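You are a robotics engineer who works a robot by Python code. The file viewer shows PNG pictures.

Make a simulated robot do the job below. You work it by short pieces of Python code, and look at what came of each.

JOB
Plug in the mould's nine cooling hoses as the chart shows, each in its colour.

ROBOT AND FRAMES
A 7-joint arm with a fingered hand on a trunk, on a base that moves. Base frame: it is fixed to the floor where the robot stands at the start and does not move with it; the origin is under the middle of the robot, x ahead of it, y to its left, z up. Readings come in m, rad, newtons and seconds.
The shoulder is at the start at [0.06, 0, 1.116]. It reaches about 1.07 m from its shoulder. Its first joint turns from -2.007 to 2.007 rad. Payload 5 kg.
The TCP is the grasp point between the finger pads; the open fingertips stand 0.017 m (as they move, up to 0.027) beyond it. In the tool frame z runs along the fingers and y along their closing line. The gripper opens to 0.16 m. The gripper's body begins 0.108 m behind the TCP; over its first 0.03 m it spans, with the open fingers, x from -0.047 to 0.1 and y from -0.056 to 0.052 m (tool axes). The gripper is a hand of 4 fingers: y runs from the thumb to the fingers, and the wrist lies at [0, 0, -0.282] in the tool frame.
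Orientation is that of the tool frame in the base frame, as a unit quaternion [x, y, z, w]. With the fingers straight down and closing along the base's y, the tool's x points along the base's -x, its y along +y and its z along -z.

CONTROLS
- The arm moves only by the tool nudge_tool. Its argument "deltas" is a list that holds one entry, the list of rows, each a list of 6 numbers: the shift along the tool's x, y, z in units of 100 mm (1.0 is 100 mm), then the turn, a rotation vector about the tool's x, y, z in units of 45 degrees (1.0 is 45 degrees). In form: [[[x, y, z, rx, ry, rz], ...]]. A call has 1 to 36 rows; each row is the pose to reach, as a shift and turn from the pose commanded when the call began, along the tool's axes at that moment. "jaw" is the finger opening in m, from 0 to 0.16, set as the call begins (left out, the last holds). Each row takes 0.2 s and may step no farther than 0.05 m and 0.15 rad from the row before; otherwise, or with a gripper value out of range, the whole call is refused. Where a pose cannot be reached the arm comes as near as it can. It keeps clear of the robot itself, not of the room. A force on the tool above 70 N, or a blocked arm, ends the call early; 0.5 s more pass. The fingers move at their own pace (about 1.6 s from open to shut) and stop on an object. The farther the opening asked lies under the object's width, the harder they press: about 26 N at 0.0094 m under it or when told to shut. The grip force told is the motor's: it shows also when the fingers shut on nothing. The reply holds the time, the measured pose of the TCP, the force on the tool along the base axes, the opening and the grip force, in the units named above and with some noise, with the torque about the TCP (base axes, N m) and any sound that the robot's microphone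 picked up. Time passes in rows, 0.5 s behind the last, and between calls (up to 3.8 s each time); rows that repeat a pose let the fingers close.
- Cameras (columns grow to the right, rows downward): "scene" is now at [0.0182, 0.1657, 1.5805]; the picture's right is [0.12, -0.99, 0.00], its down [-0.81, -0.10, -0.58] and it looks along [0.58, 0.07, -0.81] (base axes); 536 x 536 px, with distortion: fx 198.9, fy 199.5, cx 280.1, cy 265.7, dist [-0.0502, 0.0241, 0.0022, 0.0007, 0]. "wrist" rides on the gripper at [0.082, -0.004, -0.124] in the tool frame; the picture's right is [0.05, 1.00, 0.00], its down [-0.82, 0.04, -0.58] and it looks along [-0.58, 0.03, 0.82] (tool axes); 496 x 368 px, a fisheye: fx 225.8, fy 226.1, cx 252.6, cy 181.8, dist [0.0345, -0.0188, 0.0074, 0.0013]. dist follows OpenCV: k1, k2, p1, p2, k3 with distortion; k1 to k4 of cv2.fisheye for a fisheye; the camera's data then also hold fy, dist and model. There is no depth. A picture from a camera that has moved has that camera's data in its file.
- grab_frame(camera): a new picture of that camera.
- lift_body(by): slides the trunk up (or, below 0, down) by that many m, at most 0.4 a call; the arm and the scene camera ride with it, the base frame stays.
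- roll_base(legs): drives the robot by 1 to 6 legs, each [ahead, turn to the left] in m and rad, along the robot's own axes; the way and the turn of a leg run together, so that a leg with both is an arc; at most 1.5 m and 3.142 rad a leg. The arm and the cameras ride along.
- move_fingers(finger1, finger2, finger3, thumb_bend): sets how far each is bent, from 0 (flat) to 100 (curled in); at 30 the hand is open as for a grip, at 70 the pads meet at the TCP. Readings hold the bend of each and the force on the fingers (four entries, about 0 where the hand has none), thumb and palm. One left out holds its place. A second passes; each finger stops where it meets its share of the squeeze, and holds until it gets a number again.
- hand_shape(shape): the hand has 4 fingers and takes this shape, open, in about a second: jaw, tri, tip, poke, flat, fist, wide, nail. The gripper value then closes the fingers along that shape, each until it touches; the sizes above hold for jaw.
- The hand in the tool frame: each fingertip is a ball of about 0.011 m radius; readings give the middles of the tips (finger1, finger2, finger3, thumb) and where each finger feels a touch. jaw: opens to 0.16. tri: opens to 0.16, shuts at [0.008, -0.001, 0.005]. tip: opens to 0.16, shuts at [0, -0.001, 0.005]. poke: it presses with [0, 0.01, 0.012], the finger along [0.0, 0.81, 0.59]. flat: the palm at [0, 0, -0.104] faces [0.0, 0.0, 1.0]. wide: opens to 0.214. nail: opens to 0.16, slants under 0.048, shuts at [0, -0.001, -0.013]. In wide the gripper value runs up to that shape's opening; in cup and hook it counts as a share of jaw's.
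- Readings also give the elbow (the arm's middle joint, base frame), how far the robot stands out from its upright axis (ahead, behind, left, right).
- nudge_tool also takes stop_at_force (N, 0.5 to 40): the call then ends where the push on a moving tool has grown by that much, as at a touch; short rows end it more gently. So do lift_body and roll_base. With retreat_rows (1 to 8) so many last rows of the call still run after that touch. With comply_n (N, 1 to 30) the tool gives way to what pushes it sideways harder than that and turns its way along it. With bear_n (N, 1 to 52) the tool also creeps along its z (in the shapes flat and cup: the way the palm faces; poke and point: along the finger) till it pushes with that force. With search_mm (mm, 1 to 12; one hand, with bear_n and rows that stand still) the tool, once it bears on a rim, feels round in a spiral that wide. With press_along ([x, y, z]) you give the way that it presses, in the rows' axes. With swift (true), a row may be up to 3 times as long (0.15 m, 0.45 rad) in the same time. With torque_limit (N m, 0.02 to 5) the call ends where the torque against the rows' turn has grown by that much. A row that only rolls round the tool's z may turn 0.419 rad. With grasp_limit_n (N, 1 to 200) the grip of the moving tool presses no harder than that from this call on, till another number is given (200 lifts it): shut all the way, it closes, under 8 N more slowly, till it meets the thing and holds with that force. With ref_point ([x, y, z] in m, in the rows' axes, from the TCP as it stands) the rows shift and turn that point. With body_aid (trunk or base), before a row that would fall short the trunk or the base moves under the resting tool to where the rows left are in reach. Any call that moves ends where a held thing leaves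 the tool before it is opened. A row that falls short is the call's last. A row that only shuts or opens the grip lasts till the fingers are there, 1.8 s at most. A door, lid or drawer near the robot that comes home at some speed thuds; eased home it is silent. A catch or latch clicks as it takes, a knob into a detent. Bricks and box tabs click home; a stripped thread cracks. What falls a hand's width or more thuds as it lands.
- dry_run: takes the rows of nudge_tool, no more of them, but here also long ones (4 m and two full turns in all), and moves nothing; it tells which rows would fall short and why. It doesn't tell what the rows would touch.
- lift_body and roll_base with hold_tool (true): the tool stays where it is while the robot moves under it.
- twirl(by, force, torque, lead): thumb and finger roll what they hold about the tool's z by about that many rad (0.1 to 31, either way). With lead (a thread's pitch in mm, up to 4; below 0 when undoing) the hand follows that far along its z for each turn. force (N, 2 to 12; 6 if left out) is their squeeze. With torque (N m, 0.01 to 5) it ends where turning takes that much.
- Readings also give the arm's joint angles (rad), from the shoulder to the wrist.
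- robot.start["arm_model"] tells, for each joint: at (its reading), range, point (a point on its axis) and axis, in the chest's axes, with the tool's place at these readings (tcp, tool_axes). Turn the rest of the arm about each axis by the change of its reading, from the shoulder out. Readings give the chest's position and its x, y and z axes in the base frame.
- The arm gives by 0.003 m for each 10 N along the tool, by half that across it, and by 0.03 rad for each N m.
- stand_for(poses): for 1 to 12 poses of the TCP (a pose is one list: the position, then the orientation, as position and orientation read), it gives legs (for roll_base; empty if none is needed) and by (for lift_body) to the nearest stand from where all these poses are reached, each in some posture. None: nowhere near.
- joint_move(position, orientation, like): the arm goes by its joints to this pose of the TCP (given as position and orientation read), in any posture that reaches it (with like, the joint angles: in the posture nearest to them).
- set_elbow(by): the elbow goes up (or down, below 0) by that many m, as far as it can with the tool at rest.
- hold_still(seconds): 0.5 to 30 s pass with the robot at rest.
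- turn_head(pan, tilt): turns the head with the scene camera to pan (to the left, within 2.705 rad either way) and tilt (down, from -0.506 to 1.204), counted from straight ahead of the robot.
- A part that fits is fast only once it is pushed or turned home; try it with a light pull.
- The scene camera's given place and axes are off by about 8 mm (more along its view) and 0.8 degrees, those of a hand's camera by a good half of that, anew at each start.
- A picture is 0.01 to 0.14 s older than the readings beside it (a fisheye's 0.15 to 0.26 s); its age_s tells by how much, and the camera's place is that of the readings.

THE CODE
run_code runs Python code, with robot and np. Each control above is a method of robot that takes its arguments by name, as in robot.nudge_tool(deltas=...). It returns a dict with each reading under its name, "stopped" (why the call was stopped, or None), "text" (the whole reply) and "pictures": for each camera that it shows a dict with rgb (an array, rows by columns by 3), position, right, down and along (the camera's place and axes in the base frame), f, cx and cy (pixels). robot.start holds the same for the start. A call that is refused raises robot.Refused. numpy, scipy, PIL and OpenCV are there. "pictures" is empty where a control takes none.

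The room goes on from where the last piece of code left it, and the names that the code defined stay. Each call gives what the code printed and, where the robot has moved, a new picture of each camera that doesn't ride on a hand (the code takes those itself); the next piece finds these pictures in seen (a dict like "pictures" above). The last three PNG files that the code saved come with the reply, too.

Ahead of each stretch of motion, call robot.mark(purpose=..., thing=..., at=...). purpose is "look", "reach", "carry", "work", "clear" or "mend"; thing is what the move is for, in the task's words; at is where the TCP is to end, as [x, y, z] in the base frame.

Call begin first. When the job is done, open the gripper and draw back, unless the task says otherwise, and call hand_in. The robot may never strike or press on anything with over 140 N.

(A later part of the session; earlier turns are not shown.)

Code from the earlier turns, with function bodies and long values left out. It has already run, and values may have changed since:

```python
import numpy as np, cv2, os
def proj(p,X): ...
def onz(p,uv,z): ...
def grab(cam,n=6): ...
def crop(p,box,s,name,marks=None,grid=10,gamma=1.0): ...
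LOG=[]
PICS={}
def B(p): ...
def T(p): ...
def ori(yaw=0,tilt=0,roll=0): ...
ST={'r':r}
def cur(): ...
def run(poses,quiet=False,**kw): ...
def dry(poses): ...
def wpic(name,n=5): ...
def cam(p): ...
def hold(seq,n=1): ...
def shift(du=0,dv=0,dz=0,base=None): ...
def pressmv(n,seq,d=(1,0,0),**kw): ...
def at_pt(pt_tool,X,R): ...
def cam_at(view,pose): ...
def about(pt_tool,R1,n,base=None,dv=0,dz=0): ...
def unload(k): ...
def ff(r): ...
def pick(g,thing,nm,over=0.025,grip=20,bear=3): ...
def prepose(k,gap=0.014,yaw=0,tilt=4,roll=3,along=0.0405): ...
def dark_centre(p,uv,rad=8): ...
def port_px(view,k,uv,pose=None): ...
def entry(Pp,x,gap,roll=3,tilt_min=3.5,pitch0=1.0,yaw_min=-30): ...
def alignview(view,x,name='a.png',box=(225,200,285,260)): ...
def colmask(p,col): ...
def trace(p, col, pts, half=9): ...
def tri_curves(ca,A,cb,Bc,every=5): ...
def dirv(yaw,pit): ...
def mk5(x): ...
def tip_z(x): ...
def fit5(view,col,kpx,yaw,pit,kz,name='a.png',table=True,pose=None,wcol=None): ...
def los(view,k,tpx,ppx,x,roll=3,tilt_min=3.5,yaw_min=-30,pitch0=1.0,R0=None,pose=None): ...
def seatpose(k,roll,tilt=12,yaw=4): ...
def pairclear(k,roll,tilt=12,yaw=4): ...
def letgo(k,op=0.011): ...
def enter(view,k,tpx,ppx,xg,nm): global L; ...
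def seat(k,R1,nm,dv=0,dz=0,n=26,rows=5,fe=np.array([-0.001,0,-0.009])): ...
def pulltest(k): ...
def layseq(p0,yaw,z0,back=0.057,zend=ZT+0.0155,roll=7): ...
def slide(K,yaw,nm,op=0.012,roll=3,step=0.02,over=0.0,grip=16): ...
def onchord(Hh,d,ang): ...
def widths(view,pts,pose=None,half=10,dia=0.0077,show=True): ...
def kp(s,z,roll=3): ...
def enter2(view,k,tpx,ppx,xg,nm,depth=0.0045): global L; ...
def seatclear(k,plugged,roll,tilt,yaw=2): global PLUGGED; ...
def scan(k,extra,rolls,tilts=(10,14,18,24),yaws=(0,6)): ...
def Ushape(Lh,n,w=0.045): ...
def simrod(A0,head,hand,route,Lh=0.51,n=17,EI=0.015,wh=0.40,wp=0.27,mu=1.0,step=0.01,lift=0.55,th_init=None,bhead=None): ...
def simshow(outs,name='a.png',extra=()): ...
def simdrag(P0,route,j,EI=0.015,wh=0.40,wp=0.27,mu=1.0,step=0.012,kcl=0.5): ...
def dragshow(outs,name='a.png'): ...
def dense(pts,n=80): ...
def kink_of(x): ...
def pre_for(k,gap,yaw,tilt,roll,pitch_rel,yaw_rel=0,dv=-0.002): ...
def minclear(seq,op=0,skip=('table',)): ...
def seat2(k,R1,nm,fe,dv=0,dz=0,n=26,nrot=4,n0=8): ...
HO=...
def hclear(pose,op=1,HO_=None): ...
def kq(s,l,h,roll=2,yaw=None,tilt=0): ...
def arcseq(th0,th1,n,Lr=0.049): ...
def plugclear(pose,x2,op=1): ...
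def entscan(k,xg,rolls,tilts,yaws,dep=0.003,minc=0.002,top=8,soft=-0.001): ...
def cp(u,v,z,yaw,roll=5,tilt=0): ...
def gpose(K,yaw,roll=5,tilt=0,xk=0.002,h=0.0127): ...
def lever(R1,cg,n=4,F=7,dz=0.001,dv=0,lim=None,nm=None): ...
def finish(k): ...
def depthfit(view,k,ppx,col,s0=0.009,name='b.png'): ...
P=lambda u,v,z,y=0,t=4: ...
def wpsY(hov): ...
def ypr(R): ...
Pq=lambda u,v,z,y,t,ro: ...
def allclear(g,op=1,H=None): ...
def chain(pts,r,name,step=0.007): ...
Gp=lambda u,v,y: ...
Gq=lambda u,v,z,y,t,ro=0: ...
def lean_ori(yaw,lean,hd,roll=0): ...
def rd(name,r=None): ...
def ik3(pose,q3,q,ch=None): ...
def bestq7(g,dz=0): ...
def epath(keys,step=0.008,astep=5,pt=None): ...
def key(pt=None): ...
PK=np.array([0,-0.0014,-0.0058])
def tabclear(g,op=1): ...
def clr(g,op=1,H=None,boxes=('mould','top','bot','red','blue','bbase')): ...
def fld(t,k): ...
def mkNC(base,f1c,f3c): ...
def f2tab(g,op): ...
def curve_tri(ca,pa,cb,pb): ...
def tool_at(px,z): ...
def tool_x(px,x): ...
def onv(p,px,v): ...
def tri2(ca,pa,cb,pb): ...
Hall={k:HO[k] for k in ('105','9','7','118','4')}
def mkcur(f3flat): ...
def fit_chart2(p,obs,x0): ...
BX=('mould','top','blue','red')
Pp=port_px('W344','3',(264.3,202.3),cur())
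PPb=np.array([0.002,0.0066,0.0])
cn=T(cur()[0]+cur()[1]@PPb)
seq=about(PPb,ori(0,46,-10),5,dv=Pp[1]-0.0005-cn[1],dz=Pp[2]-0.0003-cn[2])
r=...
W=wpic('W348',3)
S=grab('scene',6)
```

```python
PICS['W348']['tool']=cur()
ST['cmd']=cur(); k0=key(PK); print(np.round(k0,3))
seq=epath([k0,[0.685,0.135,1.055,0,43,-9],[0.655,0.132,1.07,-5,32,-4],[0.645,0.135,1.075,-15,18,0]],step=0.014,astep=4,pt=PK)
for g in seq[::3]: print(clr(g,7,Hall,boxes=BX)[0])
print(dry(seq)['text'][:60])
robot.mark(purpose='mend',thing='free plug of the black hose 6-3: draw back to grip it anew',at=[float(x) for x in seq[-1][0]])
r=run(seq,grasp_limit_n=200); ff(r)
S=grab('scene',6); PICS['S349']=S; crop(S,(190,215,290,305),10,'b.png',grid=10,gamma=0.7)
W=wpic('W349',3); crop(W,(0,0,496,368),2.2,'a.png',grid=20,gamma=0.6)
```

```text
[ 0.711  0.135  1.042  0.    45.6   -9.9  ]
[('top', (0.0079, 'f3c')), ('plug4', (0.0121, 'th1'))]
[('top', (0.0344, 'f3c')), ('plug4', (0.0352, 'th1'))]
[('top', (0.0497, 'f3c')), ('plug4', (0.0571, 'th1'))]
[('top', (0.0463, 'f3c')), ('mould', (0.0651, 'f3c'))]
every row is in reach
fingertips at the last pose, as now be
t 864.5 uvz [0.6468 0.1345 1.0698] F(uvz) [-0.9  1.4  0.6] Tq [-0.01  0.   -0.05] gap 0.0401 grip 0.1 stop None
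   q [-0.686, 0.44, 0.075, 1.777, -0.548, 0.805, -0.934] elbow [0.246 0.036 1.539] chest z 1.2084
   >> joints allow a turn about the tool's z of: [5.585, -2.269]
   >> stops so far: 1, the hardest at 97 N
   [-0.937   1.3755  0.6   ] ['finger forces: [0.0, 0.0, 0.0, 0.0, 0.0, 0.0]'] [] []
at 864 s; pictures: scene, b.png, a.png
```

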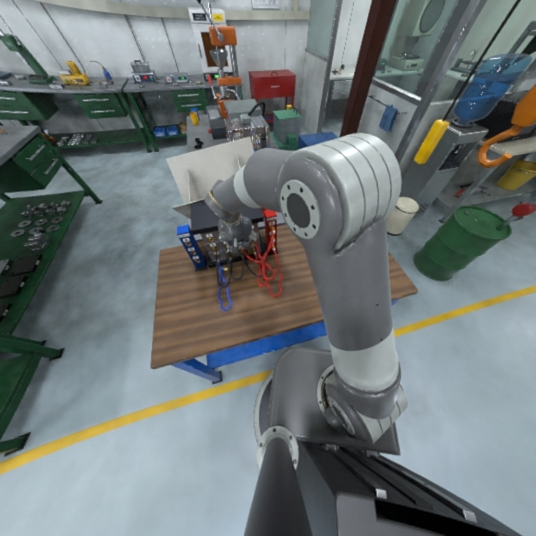

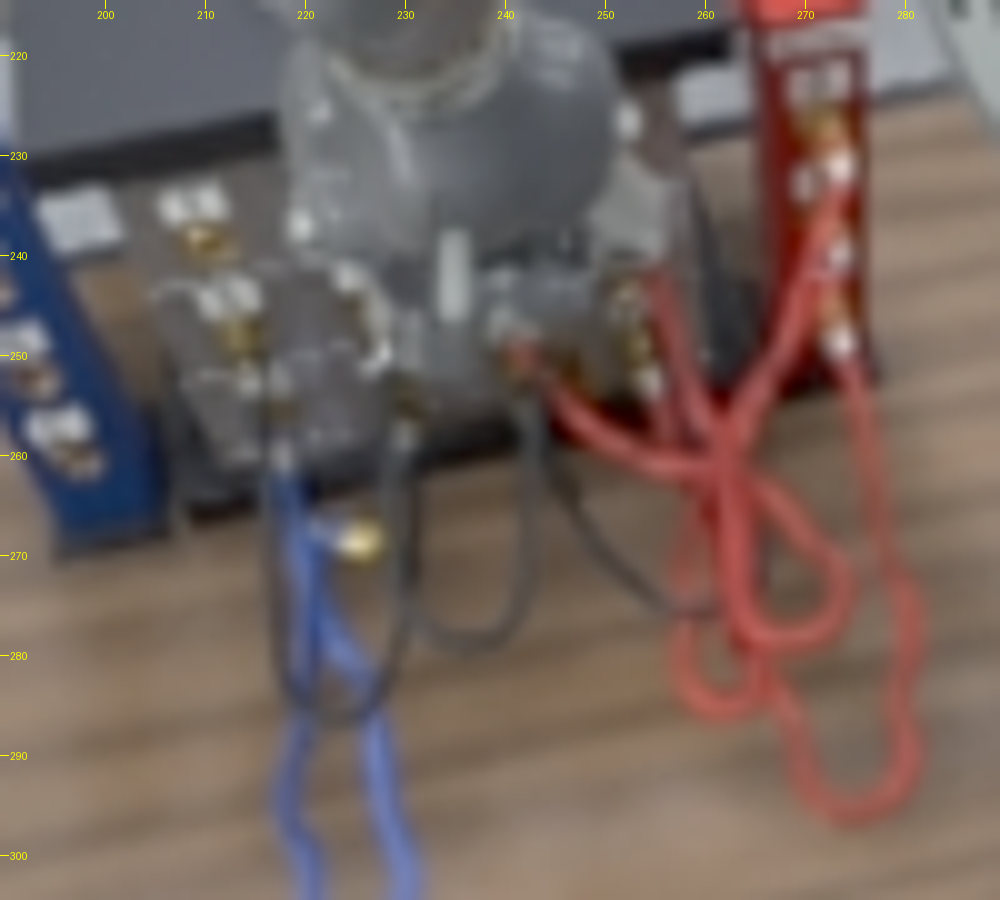

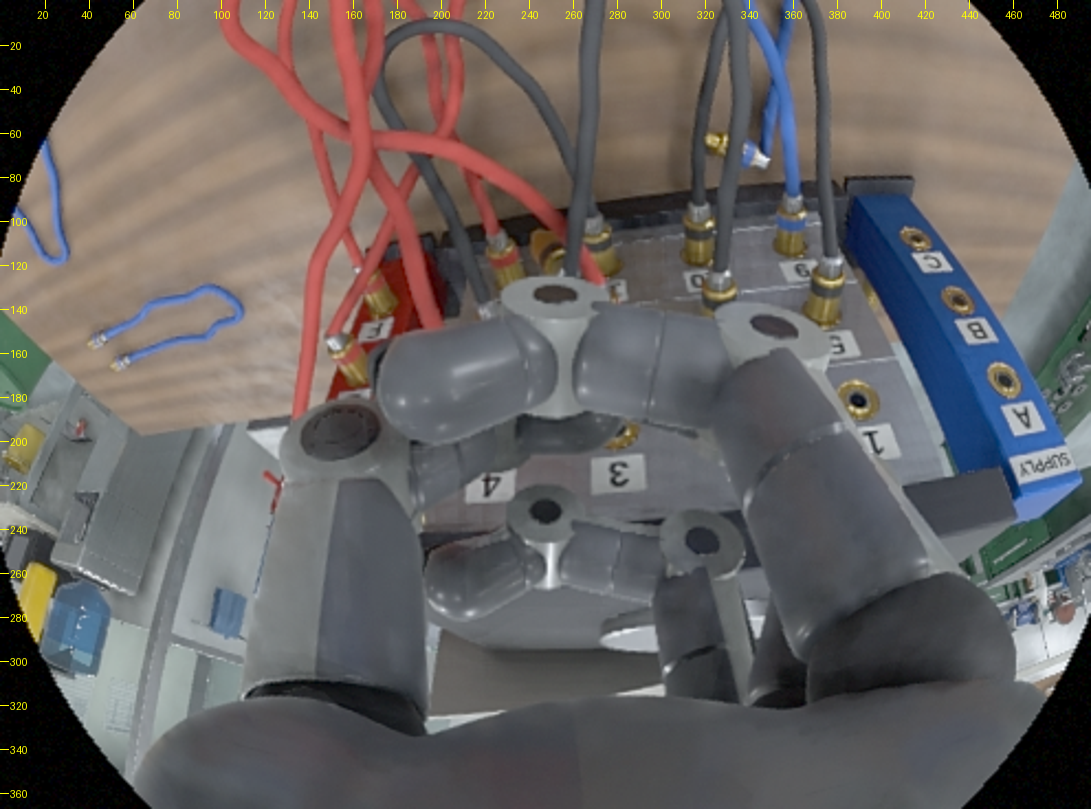

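```python
r=run([ST['cmd']]*2,jaw=0.02); ff(r); print(r['fingertips'],rd('bend'))
W=wpic('W350',4); crop(W,(0,0,496,368),2.2,'a.png',grid=20,gamma=0.6); crop(W,(220,85,300,165),11,'b.png',grid=5,gamma=0.6)
crop(PICS['W348'],(235,5,315,85),11,'c.png',grid=5,gamma=0.6)
```

```text
t 865.6 uvz [0.6469 0.1345 1.0698] F(uvz) [0.1 0.3 0.1] Tq [ 0.01  0.01 -0.04] gap 0.0193 grip 0.0 stop None
   q [-0.686, 0.44, 0.075, 1.777, -0.548, 0.805, -0.934] elbow [0.246 0.036 1.543] chest z 1.2084
   >> joints allow a turn about the tool's z of: [5.585, -2.269]
   >> stops so far: 1, the hardest at 97 N
   [-0.198   0.3013 -1.4   ] ['finger forces: [0.1, 0.1, 0.0, 0.1, 0.0, 0.0]'] [] []
[[0.03, 0.122, -0.0133], [0.0, 0.0199, -0.0128], [-0.0304, 0.1241, -0.0149], [-0.0002, -0.0228, -0.0142]] [ 4. 71.  2. 55.]
at 866 s; pictures: scene, a.png, b.png, c.png
```

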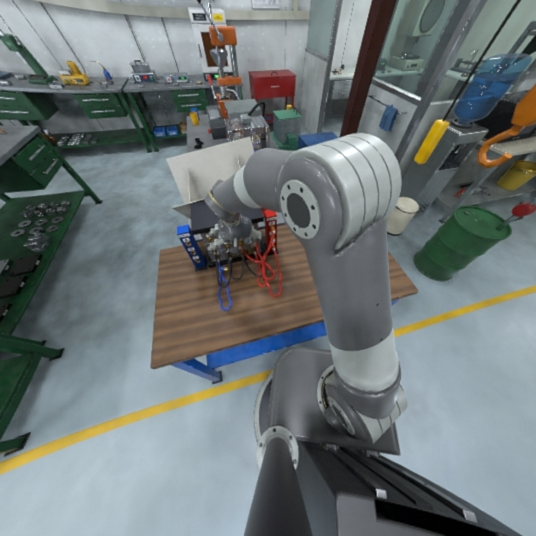

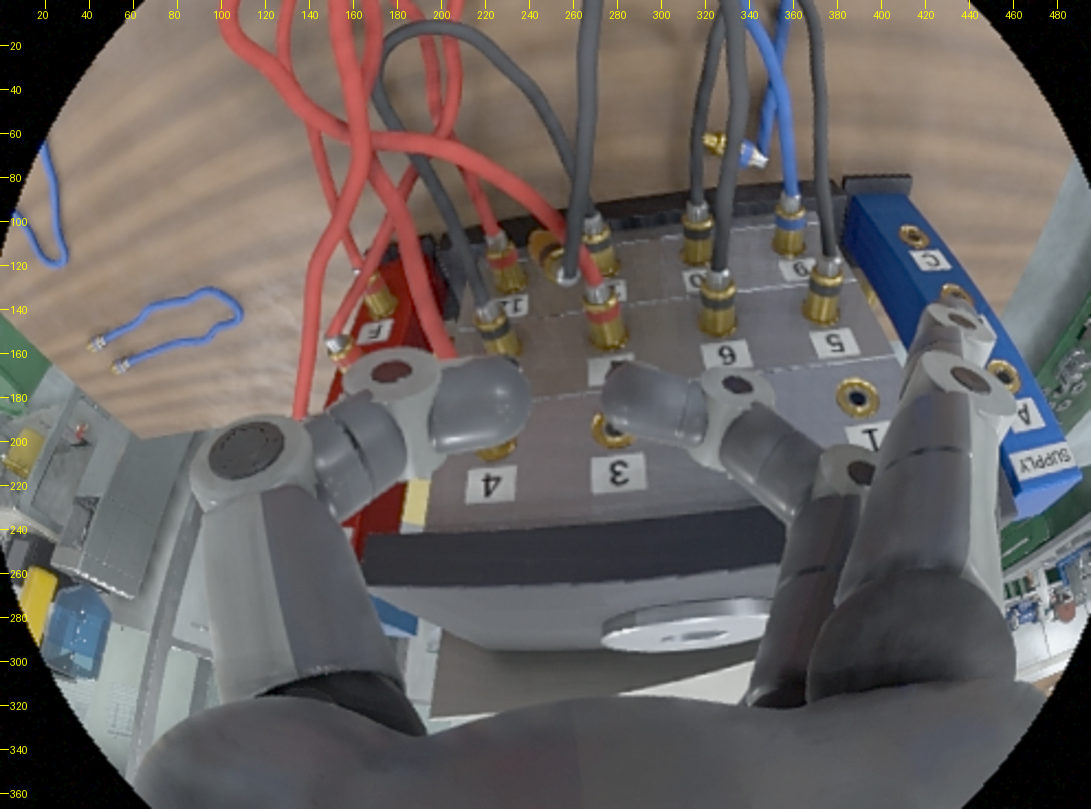

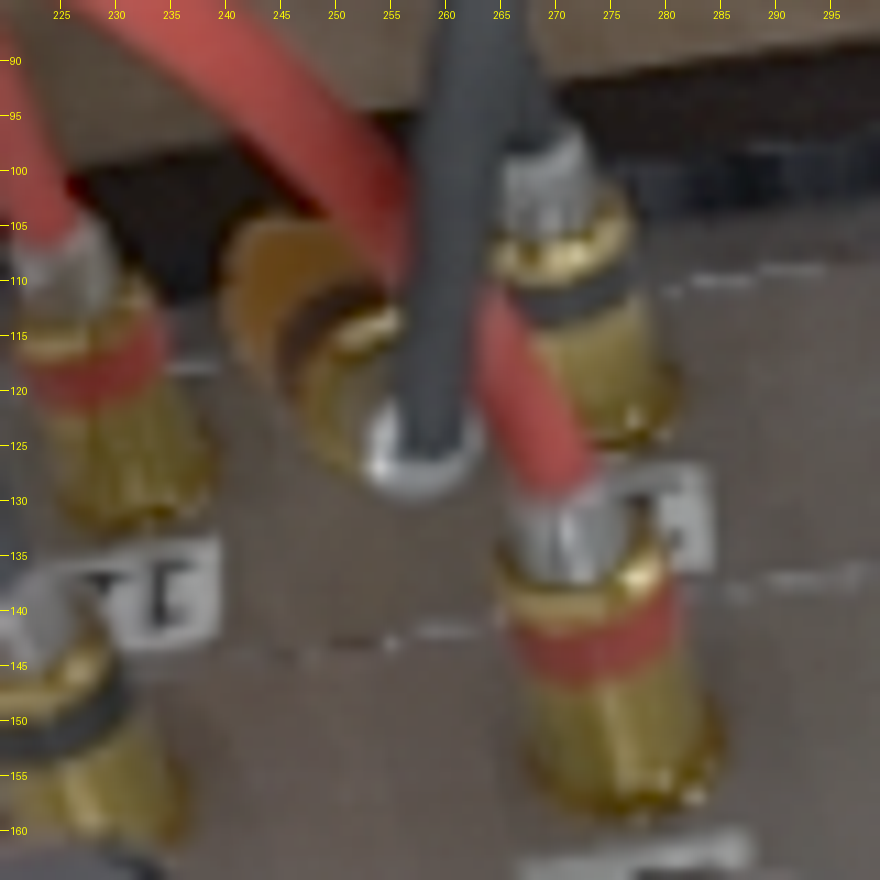

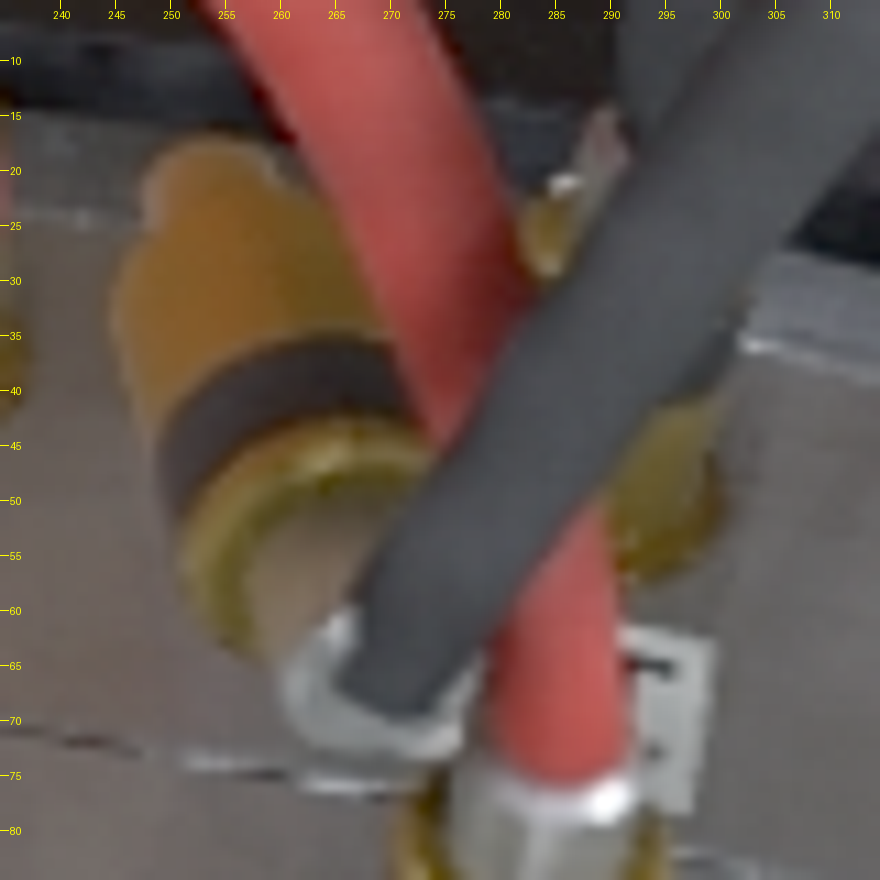

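```python
ca=cam_at('W348',PICS['W348']['tool']); cb=cam_at('W350',cur())
print('kink',tri2(ca,(270,65.5),cb,(258,124)))
print('body rear',tri2(ca,(265.5,56.5),cb,(255.5,121)),'face',tri2(ca,(258,34),cb,(247.5,111.5)))
print('plug7 kink',tri2(ca,(285,74),cb,(270,128)))
def curve_tri2(ca,pa,cb,pb,zr=(0.9,1.02)):
    pb=np.array(pb,float); s=np.r_[0,np.cumsum(np.linalg.norm(np.diff(pb,axis=0),axis=1))]; ss=np.linspace(0,s[-1],400); Pb=np.stack([np.interp(ss,s,pb[:,j]) for j in (0,1)],1)
    for p in pa:
        zs=np.linspace(*zr,241); X=np.array([onz(ca,np.array(p,float),z) for z in zs]); uv=proj(cb,X)
        d=np.linalg.norm(uv[:,None]-Pb[None],axis=2).min(1); i=d.argmin(); print(p,np.round(T(X[i]),4),round(d[i],2),'z range',np.round(zs[d<d[i]+0.7][[0,-1]],3))
curve_tri2(ca,[(277,55),(283,45),(295,26),(310,3)],cb,[(258,124),(260.5,105),(262.5,88),(265,65),(267,35),(268.5,0)])
print('red'); curve_tri2(ca,[(282,52),(275,30),(263,2)],cb,[(270,128),(264,114),(254,103),(243,92),(232,83),(215,73),(195,66),(170,62)])
Sx=cam(PICS['S349'])
print('X hose by scene'); curve_tri2(cb,[(265,65),(267,35),(268.5,2)],Sx,[(242,252),(243,260),(243,268),(242,274),(239,278),(236,278.5)])
```

```text
kink (array([0.6793, 0.1313, 0.9816]), np.float64(0.0014))
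body rear (array([0.682 , 0.1277, 0.9727]), np.float64(0.0005)) face (array([0.6786, 0.1196, 0.9574]), np.float64(0.0011))
plug7 kink (array([0.6918, 0.1417, 0.976 ]), np.float64(0.001))
(277, 55) [0.6661 0.1348 0.9835] 0.09 z range [0.981 0.986]
(283, 45) [0.66   0.1368 0.981 ] 0.06 z range [0.978 0.984]
(295, 26) [0.6494 0.1406 0.976 ] 0.13 z range [0.973 0.98 ]
(310, 3) [0.636  0.1448 0.972 ] 0.03 z range [0.969 0.975]
red
(282, 52) [0.6525 0.1369 0.993 ] 0.04 z range [0.952 1.011]
(275, 30) [0.7005 0.129  0.9265] 0.04 z range [0.9   0.972]
(263, 2) [0.6939 0.1143 0.9   ] 0.53 z range [0.9   0.946]
X hose by scene
(265, 65) [0.6224 0.1491 0.969 ] 0.01 z range [0.94  0.996]
(267, 35) [0.5997 0.1559 0.952 ] 0.01 z range [0.932 0.979]
(268.5, 2) [0.5665 0.1628 0.968 ] 0.0 z range [0.952 0.986]
at 866 s; pictures: none, as the robot has not moved
```

```python
print('hose4'); curve_tri2(ca,[(168,128),(160,111),(152,90),(146,65),(141,35),(139,3)],cb,[(212,180),(201,160),(194,140),(187,120),(179,97),(171,78),(165,60)],zr=(0.95,1.08))
print('hose8'); curve_tri2(ca,[(199,55),(197,30),(195,3)],cb,[(219,137),(212,118),(204,98),(194,78),(180,60),(173,45),(175,25)],zr=(0.9,1.0))
print('hose6'); curve_tri2(ca,[(375,88),(400,62),(430,38),(455,22)],cb,[(327,120),(330,95),(334,65),(336,35),(333,2)],zr=(0.9,1.02))
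print('hose7 by scene'); curve_tri2(cb,[(264,114),(254,103),(243,92),(228,81),(210,71),(190,65)],Sx,[(241,249),(246,255),(250,258),(255,260.5),(261,262)],zr=(0.88,1.0))
print('hose4 by scene'); curve_tri2(cb,[(201,160),(194,140),(187,120),(179,97),(171,78)],Sx,[(253,237),(255,244),(258,252),(261,259),(263,266)],zr=(0.93,1.06))
```

```text
hose4
(168, 128) [0.6996 0.0763 1.0248] 0.07 z range [1.024 1.026]
(160, 111) [0.6867 0.0736 1.0193] 0.13 z range [1.018 1.02 ]
(152, 90) [0.6696 0.0736 1.015 ] 0.17 z range [1.013 1.017]
(146, 65) [0.6558 0.0729 1.0085] 0.1 z range [1.006 1.01 ]
(141, 35) [0.6447 0.0698 0.9982] 0.05 z range [0.996 1.   ]
(139, 3) [0.6362 0.0642 0.983 ] 0.12 z range [0.98  0.986]
hose8
(199, 55) [0.7059 0.0768 0.96  ] 0.04 z range [0.956 0.968]
(197, 30) [0.6969 0.0707 0.9417] 0.03 z range [0.931 0.951]
(195, 3) [0.6901 0.061  0.9154] 0.08 z range [0.903 0.928]
hose6
(375, 88) [0.6901 0.206  0.967 ] 0.08 z range [0.966 0.968]
(400, 62) [0.6636 0.2107 0.9605] 0.02 z range [0.959 0.962]
(430, 38) [0.6358 0.2141 0.961 ] 0.12 z range [0.96  0.962]
(455, 22) [0.6157 0.2143 0.9665] 0.09 z range [0.966 0.968]
hose7 by scene
(264, 114) [0.6757 0.1379 0.9715] 0.01 z range [0.898 1.   ]
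(254, 103) [0.6464 0.1338 0.9925] 0.01 z range [0.88 1.  ]
(243, 92) [0.6948 0.1067 0.885 ] 0.01 z range [0.88 1.  ]
(228, 81) [0.6389 0.1081 0.9535] 0.01 z range [0.888 1.   ]
(210, 71) [0.6193 0.0967 0.9625] 0.01 z range [0.936 1.   ]
(190, 65) [0.6058 0.0823 0.9675] 0.01 z range [0.943 0.99 ]
hose4 by scene
(201, 160) [0.6648 0.0831 1.0351] 0.04 z range [1.029 1.042]
(194, 140) [0.6485 0.0819 1.0264] 0.02 z range [1.02  1.033]
(187, 120) [0.6336 0.0797 1.0167] 0.04 z range [1.009 1.024]
(179, 97) [0.6171 0.0764 1.0042] 0.03 z range [0.996 1.012]
(171, 78) [0.6015 0.0734 0.9961] 0.02 z range [0.988 1.004]
at 866 s; pictures: none, as the robot has not moved
```

```python
HO['4']=[(0.696,0.084,1.035),(0.665,0.08,1.027),(0.64,0.077,1.014),(0.615,0.074,0.999),(0.59,0.072,0.985)]
HO['7']=[(0.696,0.144,0.9745),(0.676,0.138,0.9715),(0.655,0.124,0.967),(0.639,0.108,0.963),(0.619,0.097,0.96),(0.606,0.082,0.958),(0.59,0.05,0.95)]
HO['6']=[(0.696,0.204,0.9745),(0.664,0.21,0.966),(0.636,0.214,0.961),(0.60,0.214,0.955),(0.57,0.20,0.95)]
PKk=np.array([-0.003,-0.0014,-0.002]); KH=np.array([0.6793,0.1313,0.9816])
Hh={k:HO[k] for k in ('4','7','6','105')}
for o_ in [(-4,16,0),(-4,16,-3),(-2,20,-3)]:
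    print(o_,clr(at_pt(PKk,KH,ori(*o_)),1,Hh,boxes=BX))
k0=key(PKk); o_=(-4,17,-2)
seq=epath([k0,[0.662,0.156,1.04,-8,17,-1],[0.674,0.154,1.005,*o_]],step=0.012,astep=4,pt=PKk)
for g in seq[::2]+seq[-1:]: print(clr(g,1,Hh,boxes=BX)[:2])
robot.mark(purpose='reach',thing='free plug of the black hose 6-3, at its ferrule',at=[float(x) for x in at_pt(PKk,KH,ori(*o_))[0]])
r=run(seq,jaw=0.016); ff(r); print(r['fingertips'])
W=wpic('W351',4); crop(W,(0,0,496,368),2.2,'a.png',grid=20,gamma=0.6); crop(W,(185,105,285,205),9,'b.png',grid=5,gamma=0.6)
```

```text
(-4, 16, 0) ([('plug5', (0.009, 'f30')), ('mould', (0.0137, 'f30'))], {'4': (-0.0067, 'th1'), '7': (0.0086, 'f20'), '6': (0.0216, 'f21'), '105': (0.0179, 'f30')}, 0.1245)
(-4, 16, -3) ([('plug5', (0.0025, 'f30')), ('mould', (0.0136, 'f30'))], {'4': (-0.0099, 'th1'), '7': (0.008, 'f20'), '6': (0.0196, 'f21'), '105': (0.0123, 'f30')}, 0.1179)
(-2, 20, -3) ([('plug5', (0.0049, 'f30')), ('plug7', (0.0153, 'f20'))], {'4': (-0.0091, 'th1'), '7': (0.008, 'f20'), '6': (0.0202, 'f21'), '105': (0.0106, 'f30')}, 0.1154)
([('top', (0.011, 'f30')), ('mould', (0.0219, 'f30'))], {'4': (0.0498, 'th1'), '7': (0.0962, 'f20'), '6': (0.1009, 'f21'), '105': (0.0941, 'f10')})
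([('top', (0.0161, 'f30')), ('mould', (0.0222, 'f30'))], {'4': (0.0343, 'th1'), '7': (0.0793, 'th0'), '6': (0.0804, 'f21'), '105': (0.0795, 'f10')})
([('mould', (0.0217, 'f30')), ('top', (0.0228, 'f31'))], {'4': (0.0212, 'th1'), '7': (0.0576, 'th0'), '6': (0.0585, 'f21'), '105': (0.061, 'f30')})
([('mould', (0.0196, 'f30')), ('top', (0.0267, 'f32'))], {'4': (0.0087, 'th1'), '7': (0.0351, 'th0'), '6': (0.0358, 'f21'), '105': (0.0391, 'f30')})
([('mould', (0.0193, 'f30')), ('plug4', (0.0268, 'th1'))], {'4': (0.0066, 'th1'), '7': (0.0312, 'th0'), '6': (0.0318, 'f21'), '105': (0.0353, 'f30')})
t 867.7 uvz [0.6708 0.1539 1.0021] F(uvz) [-0.9 -0.4  0.2] Tq [ 0.04 -0.02  0.  ] gap 0.016 grip 0.1 stop None
   q [-0.667, 0.597, 0.112, 1.716, -0.572, 0.7, -1.035] elbow [0.298 0.045 1.506] chest z 1.2084
   >> joints allow a turn about the tool's z of: [5.411, -2.269]
   >> stops so far: 1, the hardest at 97 N
   [-0.9179 -0.3708  0.2   ] ['finger forces: [0.1, 0.0, 0.0, 0.0, 0.0, 0.0]'] [] []
[[0.0304, 0.1242, -0.0155], [-0.0005, 0.0191, -0.0123], [-0.0299, 0.1181, -0.0087], [0.0005, -0.0209, -0.0142]]
at 868 s; pictures: scene, a.png, b.png
```

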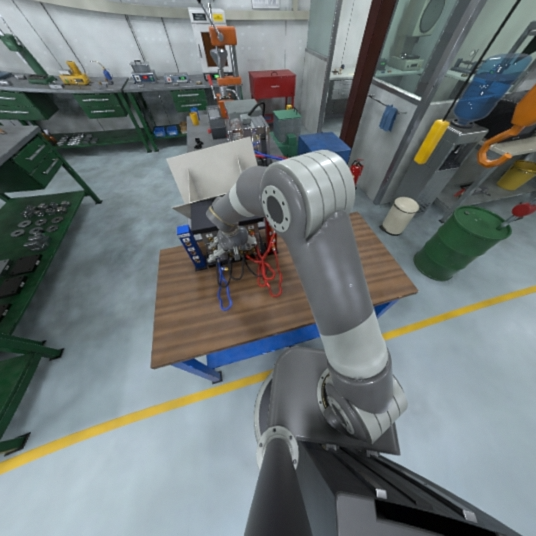

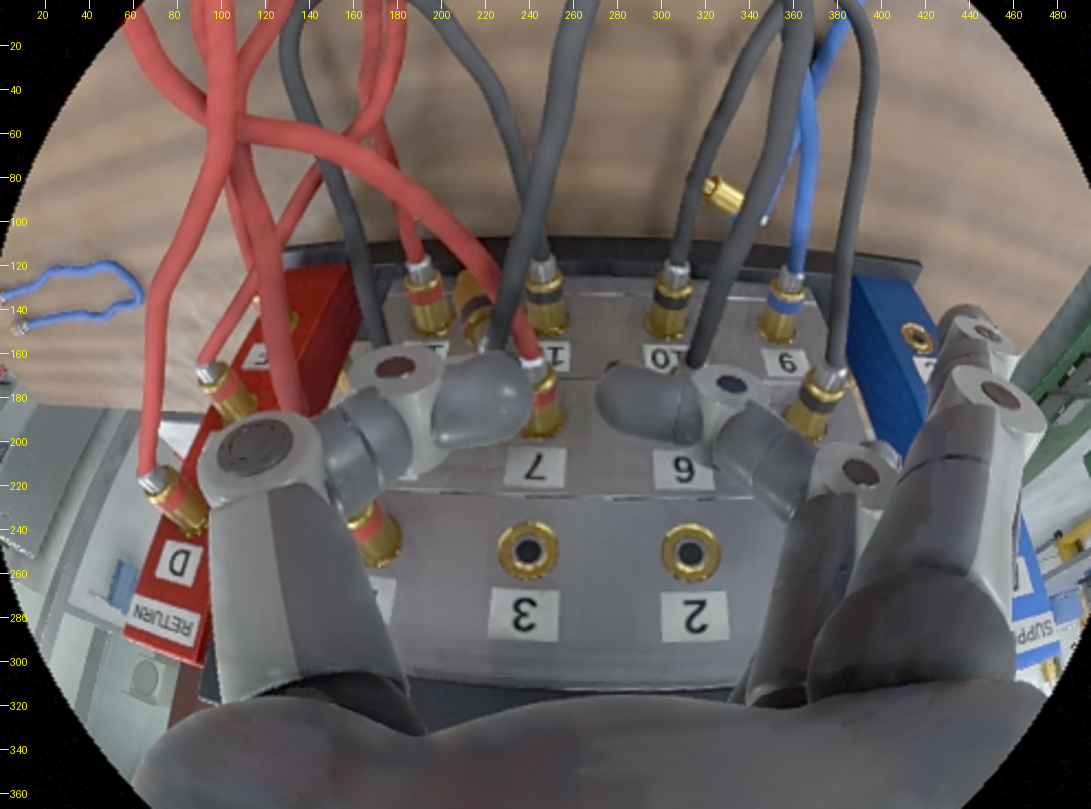

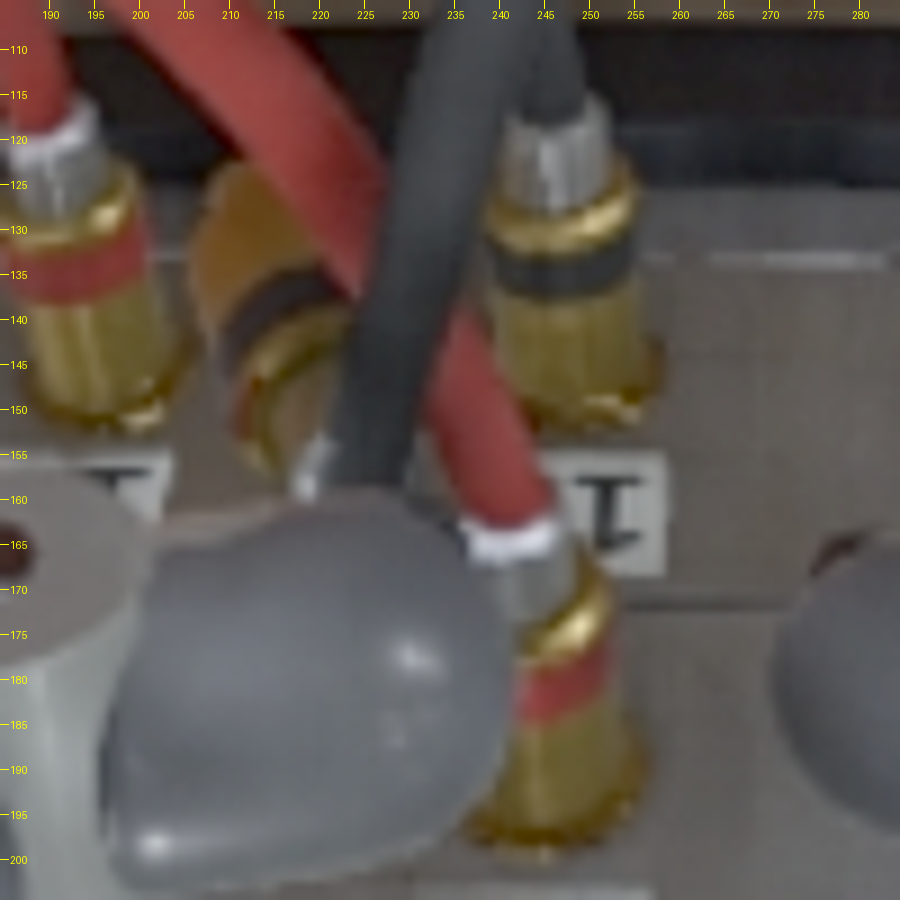

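```python
cc=cam_at('W351',cur())
print('kink',tri2(cc,(224.7,158),cb,(258,124)),tri2(cc,(224.7,158),ca,(270,65.5)))
print('plug7 kink',tri2(cc,(241,161.5),cb,(270,128)), 'port3',port_px('W351','3',(239.5,250),cur()))
seq=epath([key(PKk),[0.678,0.140,0.999,*o_],[0.679,0.1305,0.996,*o_]],step=0.007,pt=PKk)
r=run(seq); ff(r)
W=wpic('W352',4); crop(W,(0,0,496,368),2.2,'a.png',grid=20,gamma=0.6); crop(W,(210,115,300,205),10,'b.png',grid=5,gamma=0.6,marks=[proj(cam_at('W352',cur()),B(KH))])
```

```text
kink (array([0.676 , 0.1315, 0.9862]), np.float64(0.0002)) (array([0.6774, 0.1316, 0.9838]), np.float64(0.0019))
plug7 kink (array([0.6961, 0.1408, 0.9712]), np.float64(0.0002)) port3 [0.733  0.1415 1.0341]
t 869.2 uvz [0.6767 0.1343 0.9945] F(uvz) [0.2 4.  3.2] Tq [-0.27 -0.    0.01] gap 0.0155 grip 0.1 stop None
   q [-0.63, 0.606, 0.11, 1.724, -0.569, 0.67, -1.058] elbow [0.298 0.038 1.504] chest z 1.2084
   >> joints allow a turn about the tool's z of: [5.411, -2.269]
   >> stops so far: 1, the hardest at 97 N
   [0.157  3.9529 3.2   ] ['finger forces: [0.0, 0.0, 0.0, 0.0, 0.1, 0.1]'] [] []
at 869 s; pictures: scene, a.png, b.png
```

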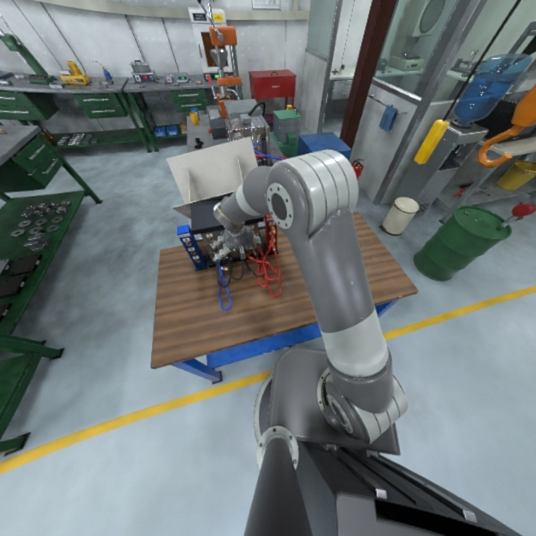

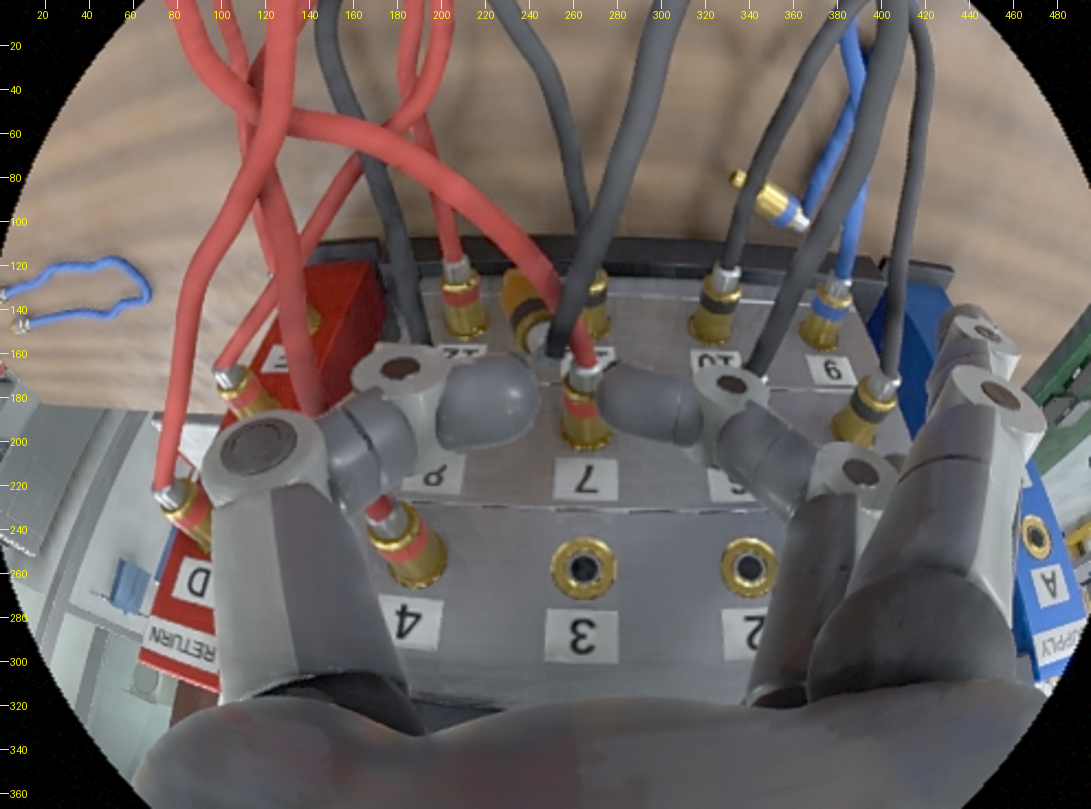

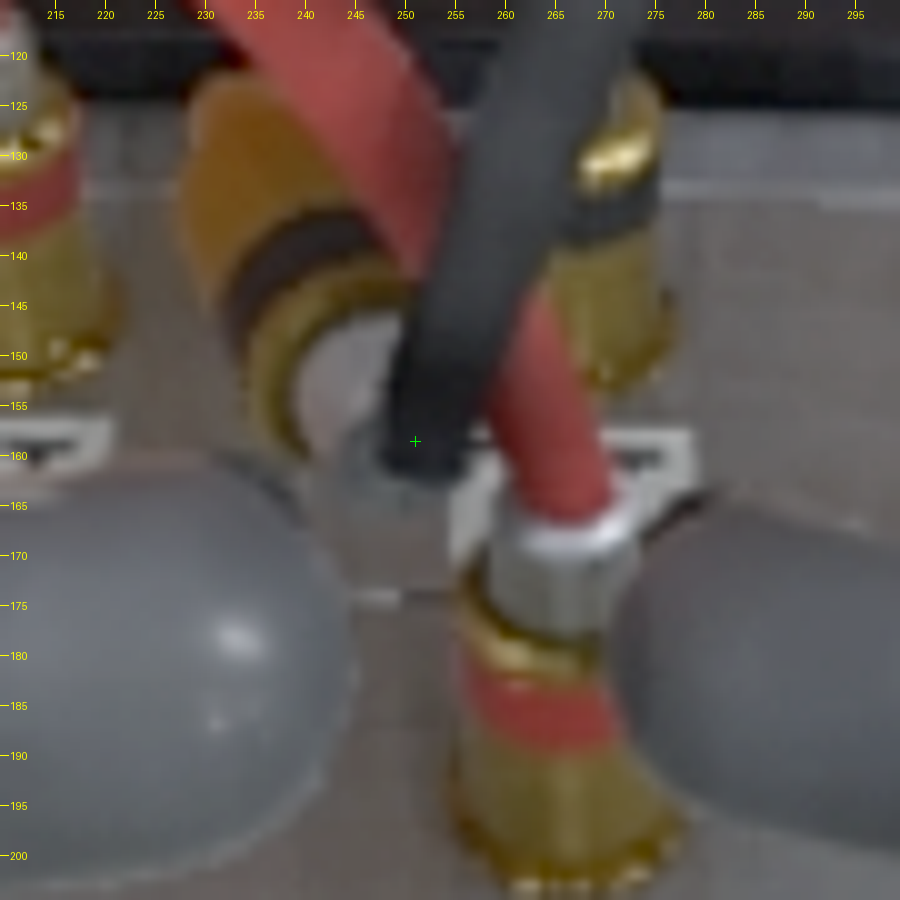

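```python
cd=cam_at('W352',cur()); print('kink',tri2(cd,(251,160),cb,(258,124)),tri2(cd,(251,160),ca,(270,65.5)))
e=KH+np.array([0,-0.001,0])-T(cur()[0]+cur()[1]@PKk); print(e)
seq=[shift(e[0]*f,(e[1]-0.0008)*min(1,1.6*f),(e[2]-0.0005)*f) for f in (0.2,0.4,0.6,0.8,1.0)]
r=run(seq); ff(r); print(T(cur()[0]+cur()[1]@PKk)-KH,r['fingertips'])
W=wpic('W353',4); cd=cam_at('W353',cur()); crop(W,(210,125,300,215),10,'b.png',grid=5,gamma=0.6,marks=[proj(cd,B(KH)),proj(cd,cur()[0]+cur()[1]@PKk)])
```

```text
kink (array([0.6761, 0.1315, 0.9859]), np.float64(0.0003)) (array([0.687 , 0.1312, 0.9755]), np.float64(0.0012))
[ 0.0005 -0.0025 -0.0158]
t 870.7 uvz [0.6775 0.1316 0.9815] F(uvz) [-0.7  5.   6.9] Tq [-0.57 -0.04 -0.01] gap 0.0163 grip 0.1 stop None
   q [-0.634, 0.628, 0.101, 1.728, -0.576, 0.646, -1.044] elbow [0.307 0.04  1.499] chest z 1.2085
   >> joints allow a turn about the tool's z of: [5.411, -2.269]
   >> stops so far: 1, the hardest at 97 N
   [-0.7132  4.9741  6.9   ] ['finger forces: [0.1, 0.0, 0.0, 0.0, 0.1, 0.0]'] [] []
[ 0.0003 -0.0012  0.0028] [[0.0304, 0.1242, -0.0155], [-0.0005, 0.0191, -0.0123], [-0.03, 0.1248, -0.015], [0.0007, -0.0212, -0.0147]]
at 871 s; pictures: scene, b.png
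```

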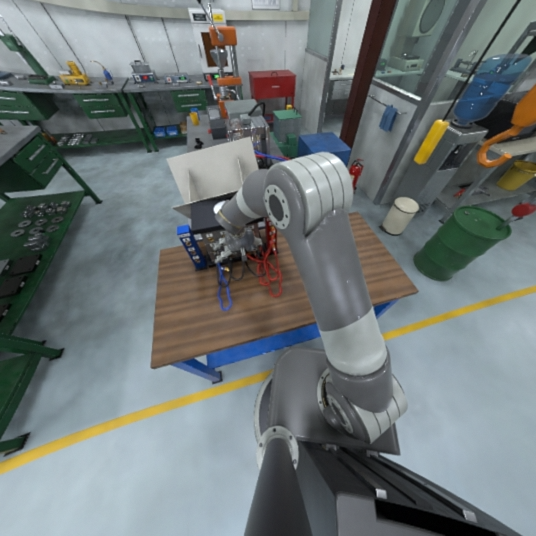

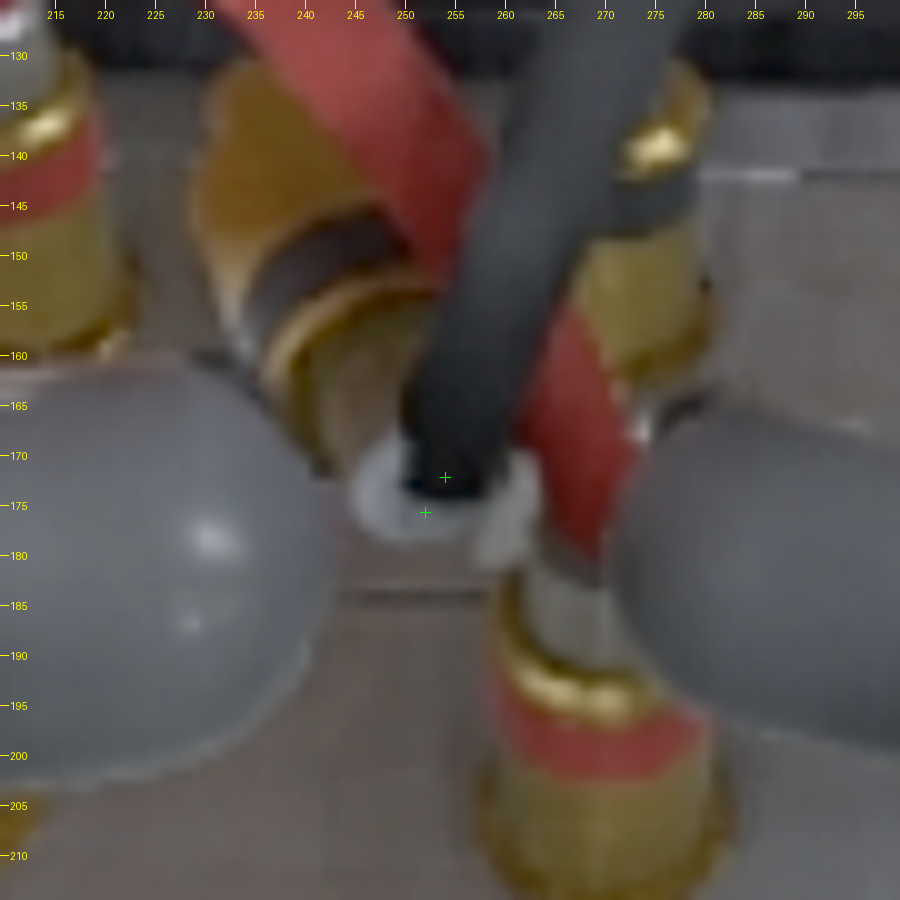

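```python
W=wpic('W354',3)
crop(W,(190,110,320,240),7,'a.png',grid=10,gamma=0.6)
crop(W,(0,0,496,368),2,'b.png',grid=50,gamma=0.8)
S=robot.grab_frame(camera='scene')['pictures']['scene']
crop(S,(60,60,460,460),2.4,'c.png',grid=50,gamma=0.9)
print(T(cur()[0]),T(ST['cmd'][0]),ypr(cur()[1]),ypr(ST['cmd'][1]))
```

```text
[0.6775 0.1316 0.9815] [0.6773 0.1286 0.9769] [-4.1 17.4 -2.9] [-4. 17. -2.]
at 871 s; pictures: a.png, b.png, c.png
```

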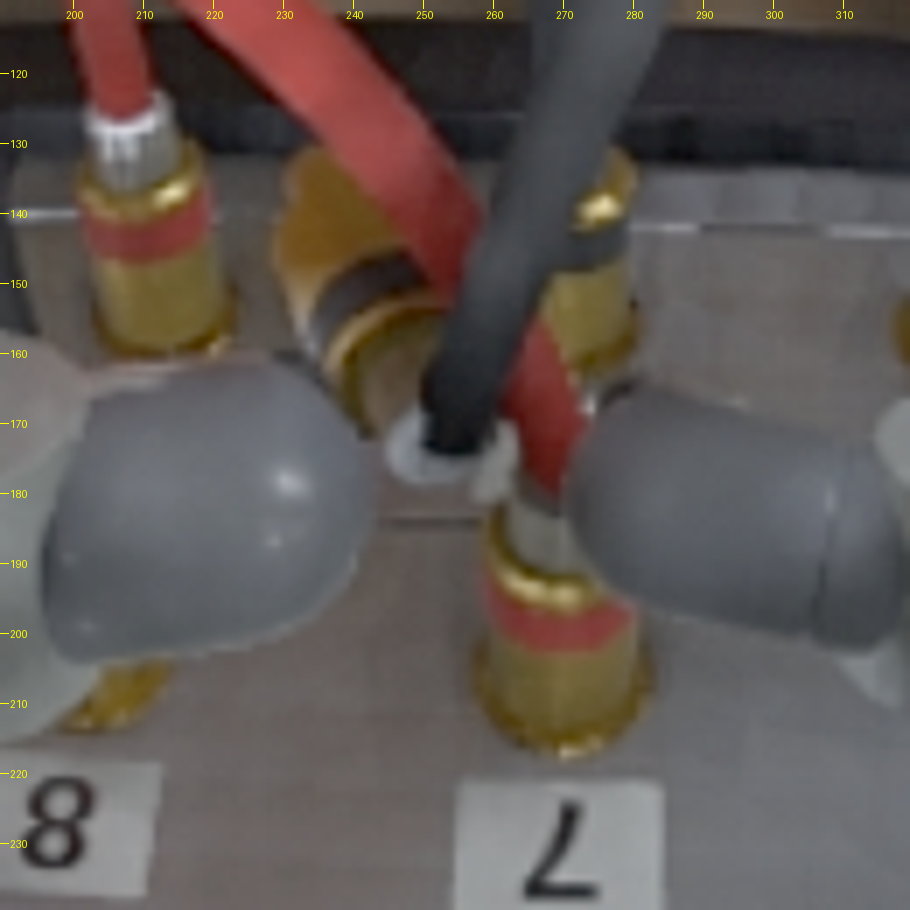

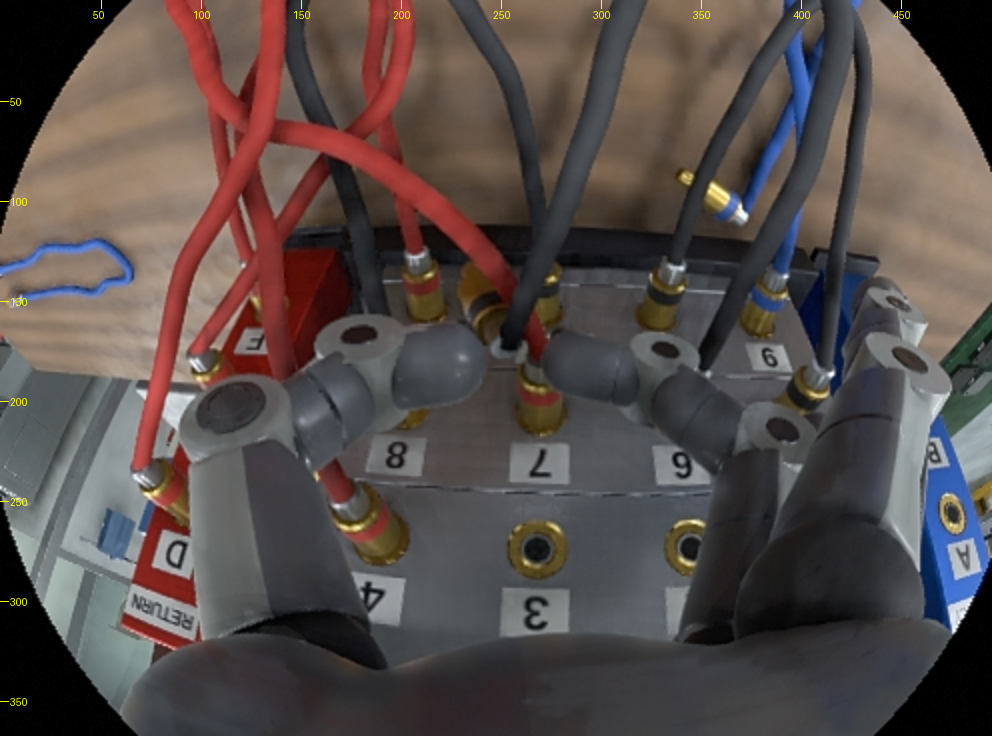

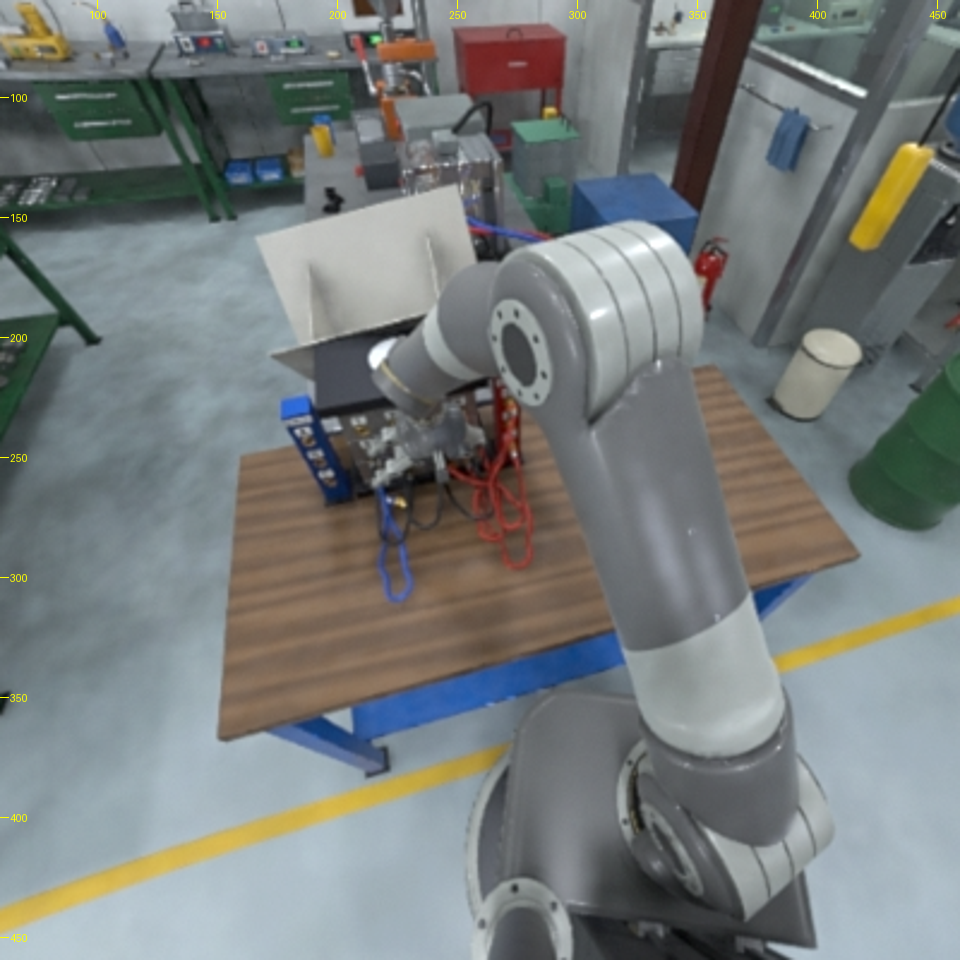

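```python
robot.mark(purpose='mend',thing='plug of the black hose 6-3',at=[float(x) for x in shift(-0.0005,0,-0.001)[0]])
g=shift(-0.0005,0.0005,-0.0015)
r=run([g,g],stop_at_force=6); ff(r)
g=ST['cmd']
r=run([g,g,g],jaw=0,grasp_limit_n=14); ff(r)
print(r['finger_gap'],r['grasp_force'],r['fingertips'])
print(T(cur()[0]),T(ST['cmd'][0]))
W=wpic('W355',3)
crop(W,(190,110,320,240),7,'a.png',grid=10,gamma=0.6)
```

```text
t 871.4 uvz [0.6772 0.1318 0.9792] F(uvz) [-0.8  4.9  6.2] Tq [-0.56 -0.02 -0.02] gap 0.0164 grip 0.1 stop None
   q [-0.637, 0.632, 0.098, 1.728, -0.578, 0.642, -1.038] elbow [0.309 0.041 1.498] chest z 1.2085
   >> joints allow a turn about the tool's z of: [5.411, -2.269]
   >> stops so far: 1, the hardest at 97 N
   [-0.8443  4.9211  6.2   ] ['finger forces: [0.0, 0.0, 0.0, 0.0, 0.0, 0.1]'] [] []
t 873.1 uvz [0.6754 0.1295 0.9791] F(uvz) [-1.6  2.1  6.3] Tq [-0.34 -0.04 -0.11] gap 0.0002 grip 13.4 stop None
   q [-0.63, 0.63, 0.101, 1.733, -0.571, 0.637, -1.038] elbow [0.307 0.04  1.5  ] chest z 1.2074
   >> joints allow a turn about the tool's z of: [5.411, -2.269]
   >> stops so far: 1, the hardest at 97 N
   [-3.431   1.1305  6.5   ] ['finger forces: [0.0, 0.0, 0.0, 0.0, 0.0, 0.0]'] [] []
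0.0002 13.4 [[0.0307, 0.1238, -0.0141], [-0.0004, 0.007, -0.0105], [-0.03, 0.1248, -0.015], [0.0002, -0.0101, -0.0125]]
[0.6754 0.1295 0.9791] [0.6768 0.1291 0.9754]
at 874 s; pictures: scene, a.png
```

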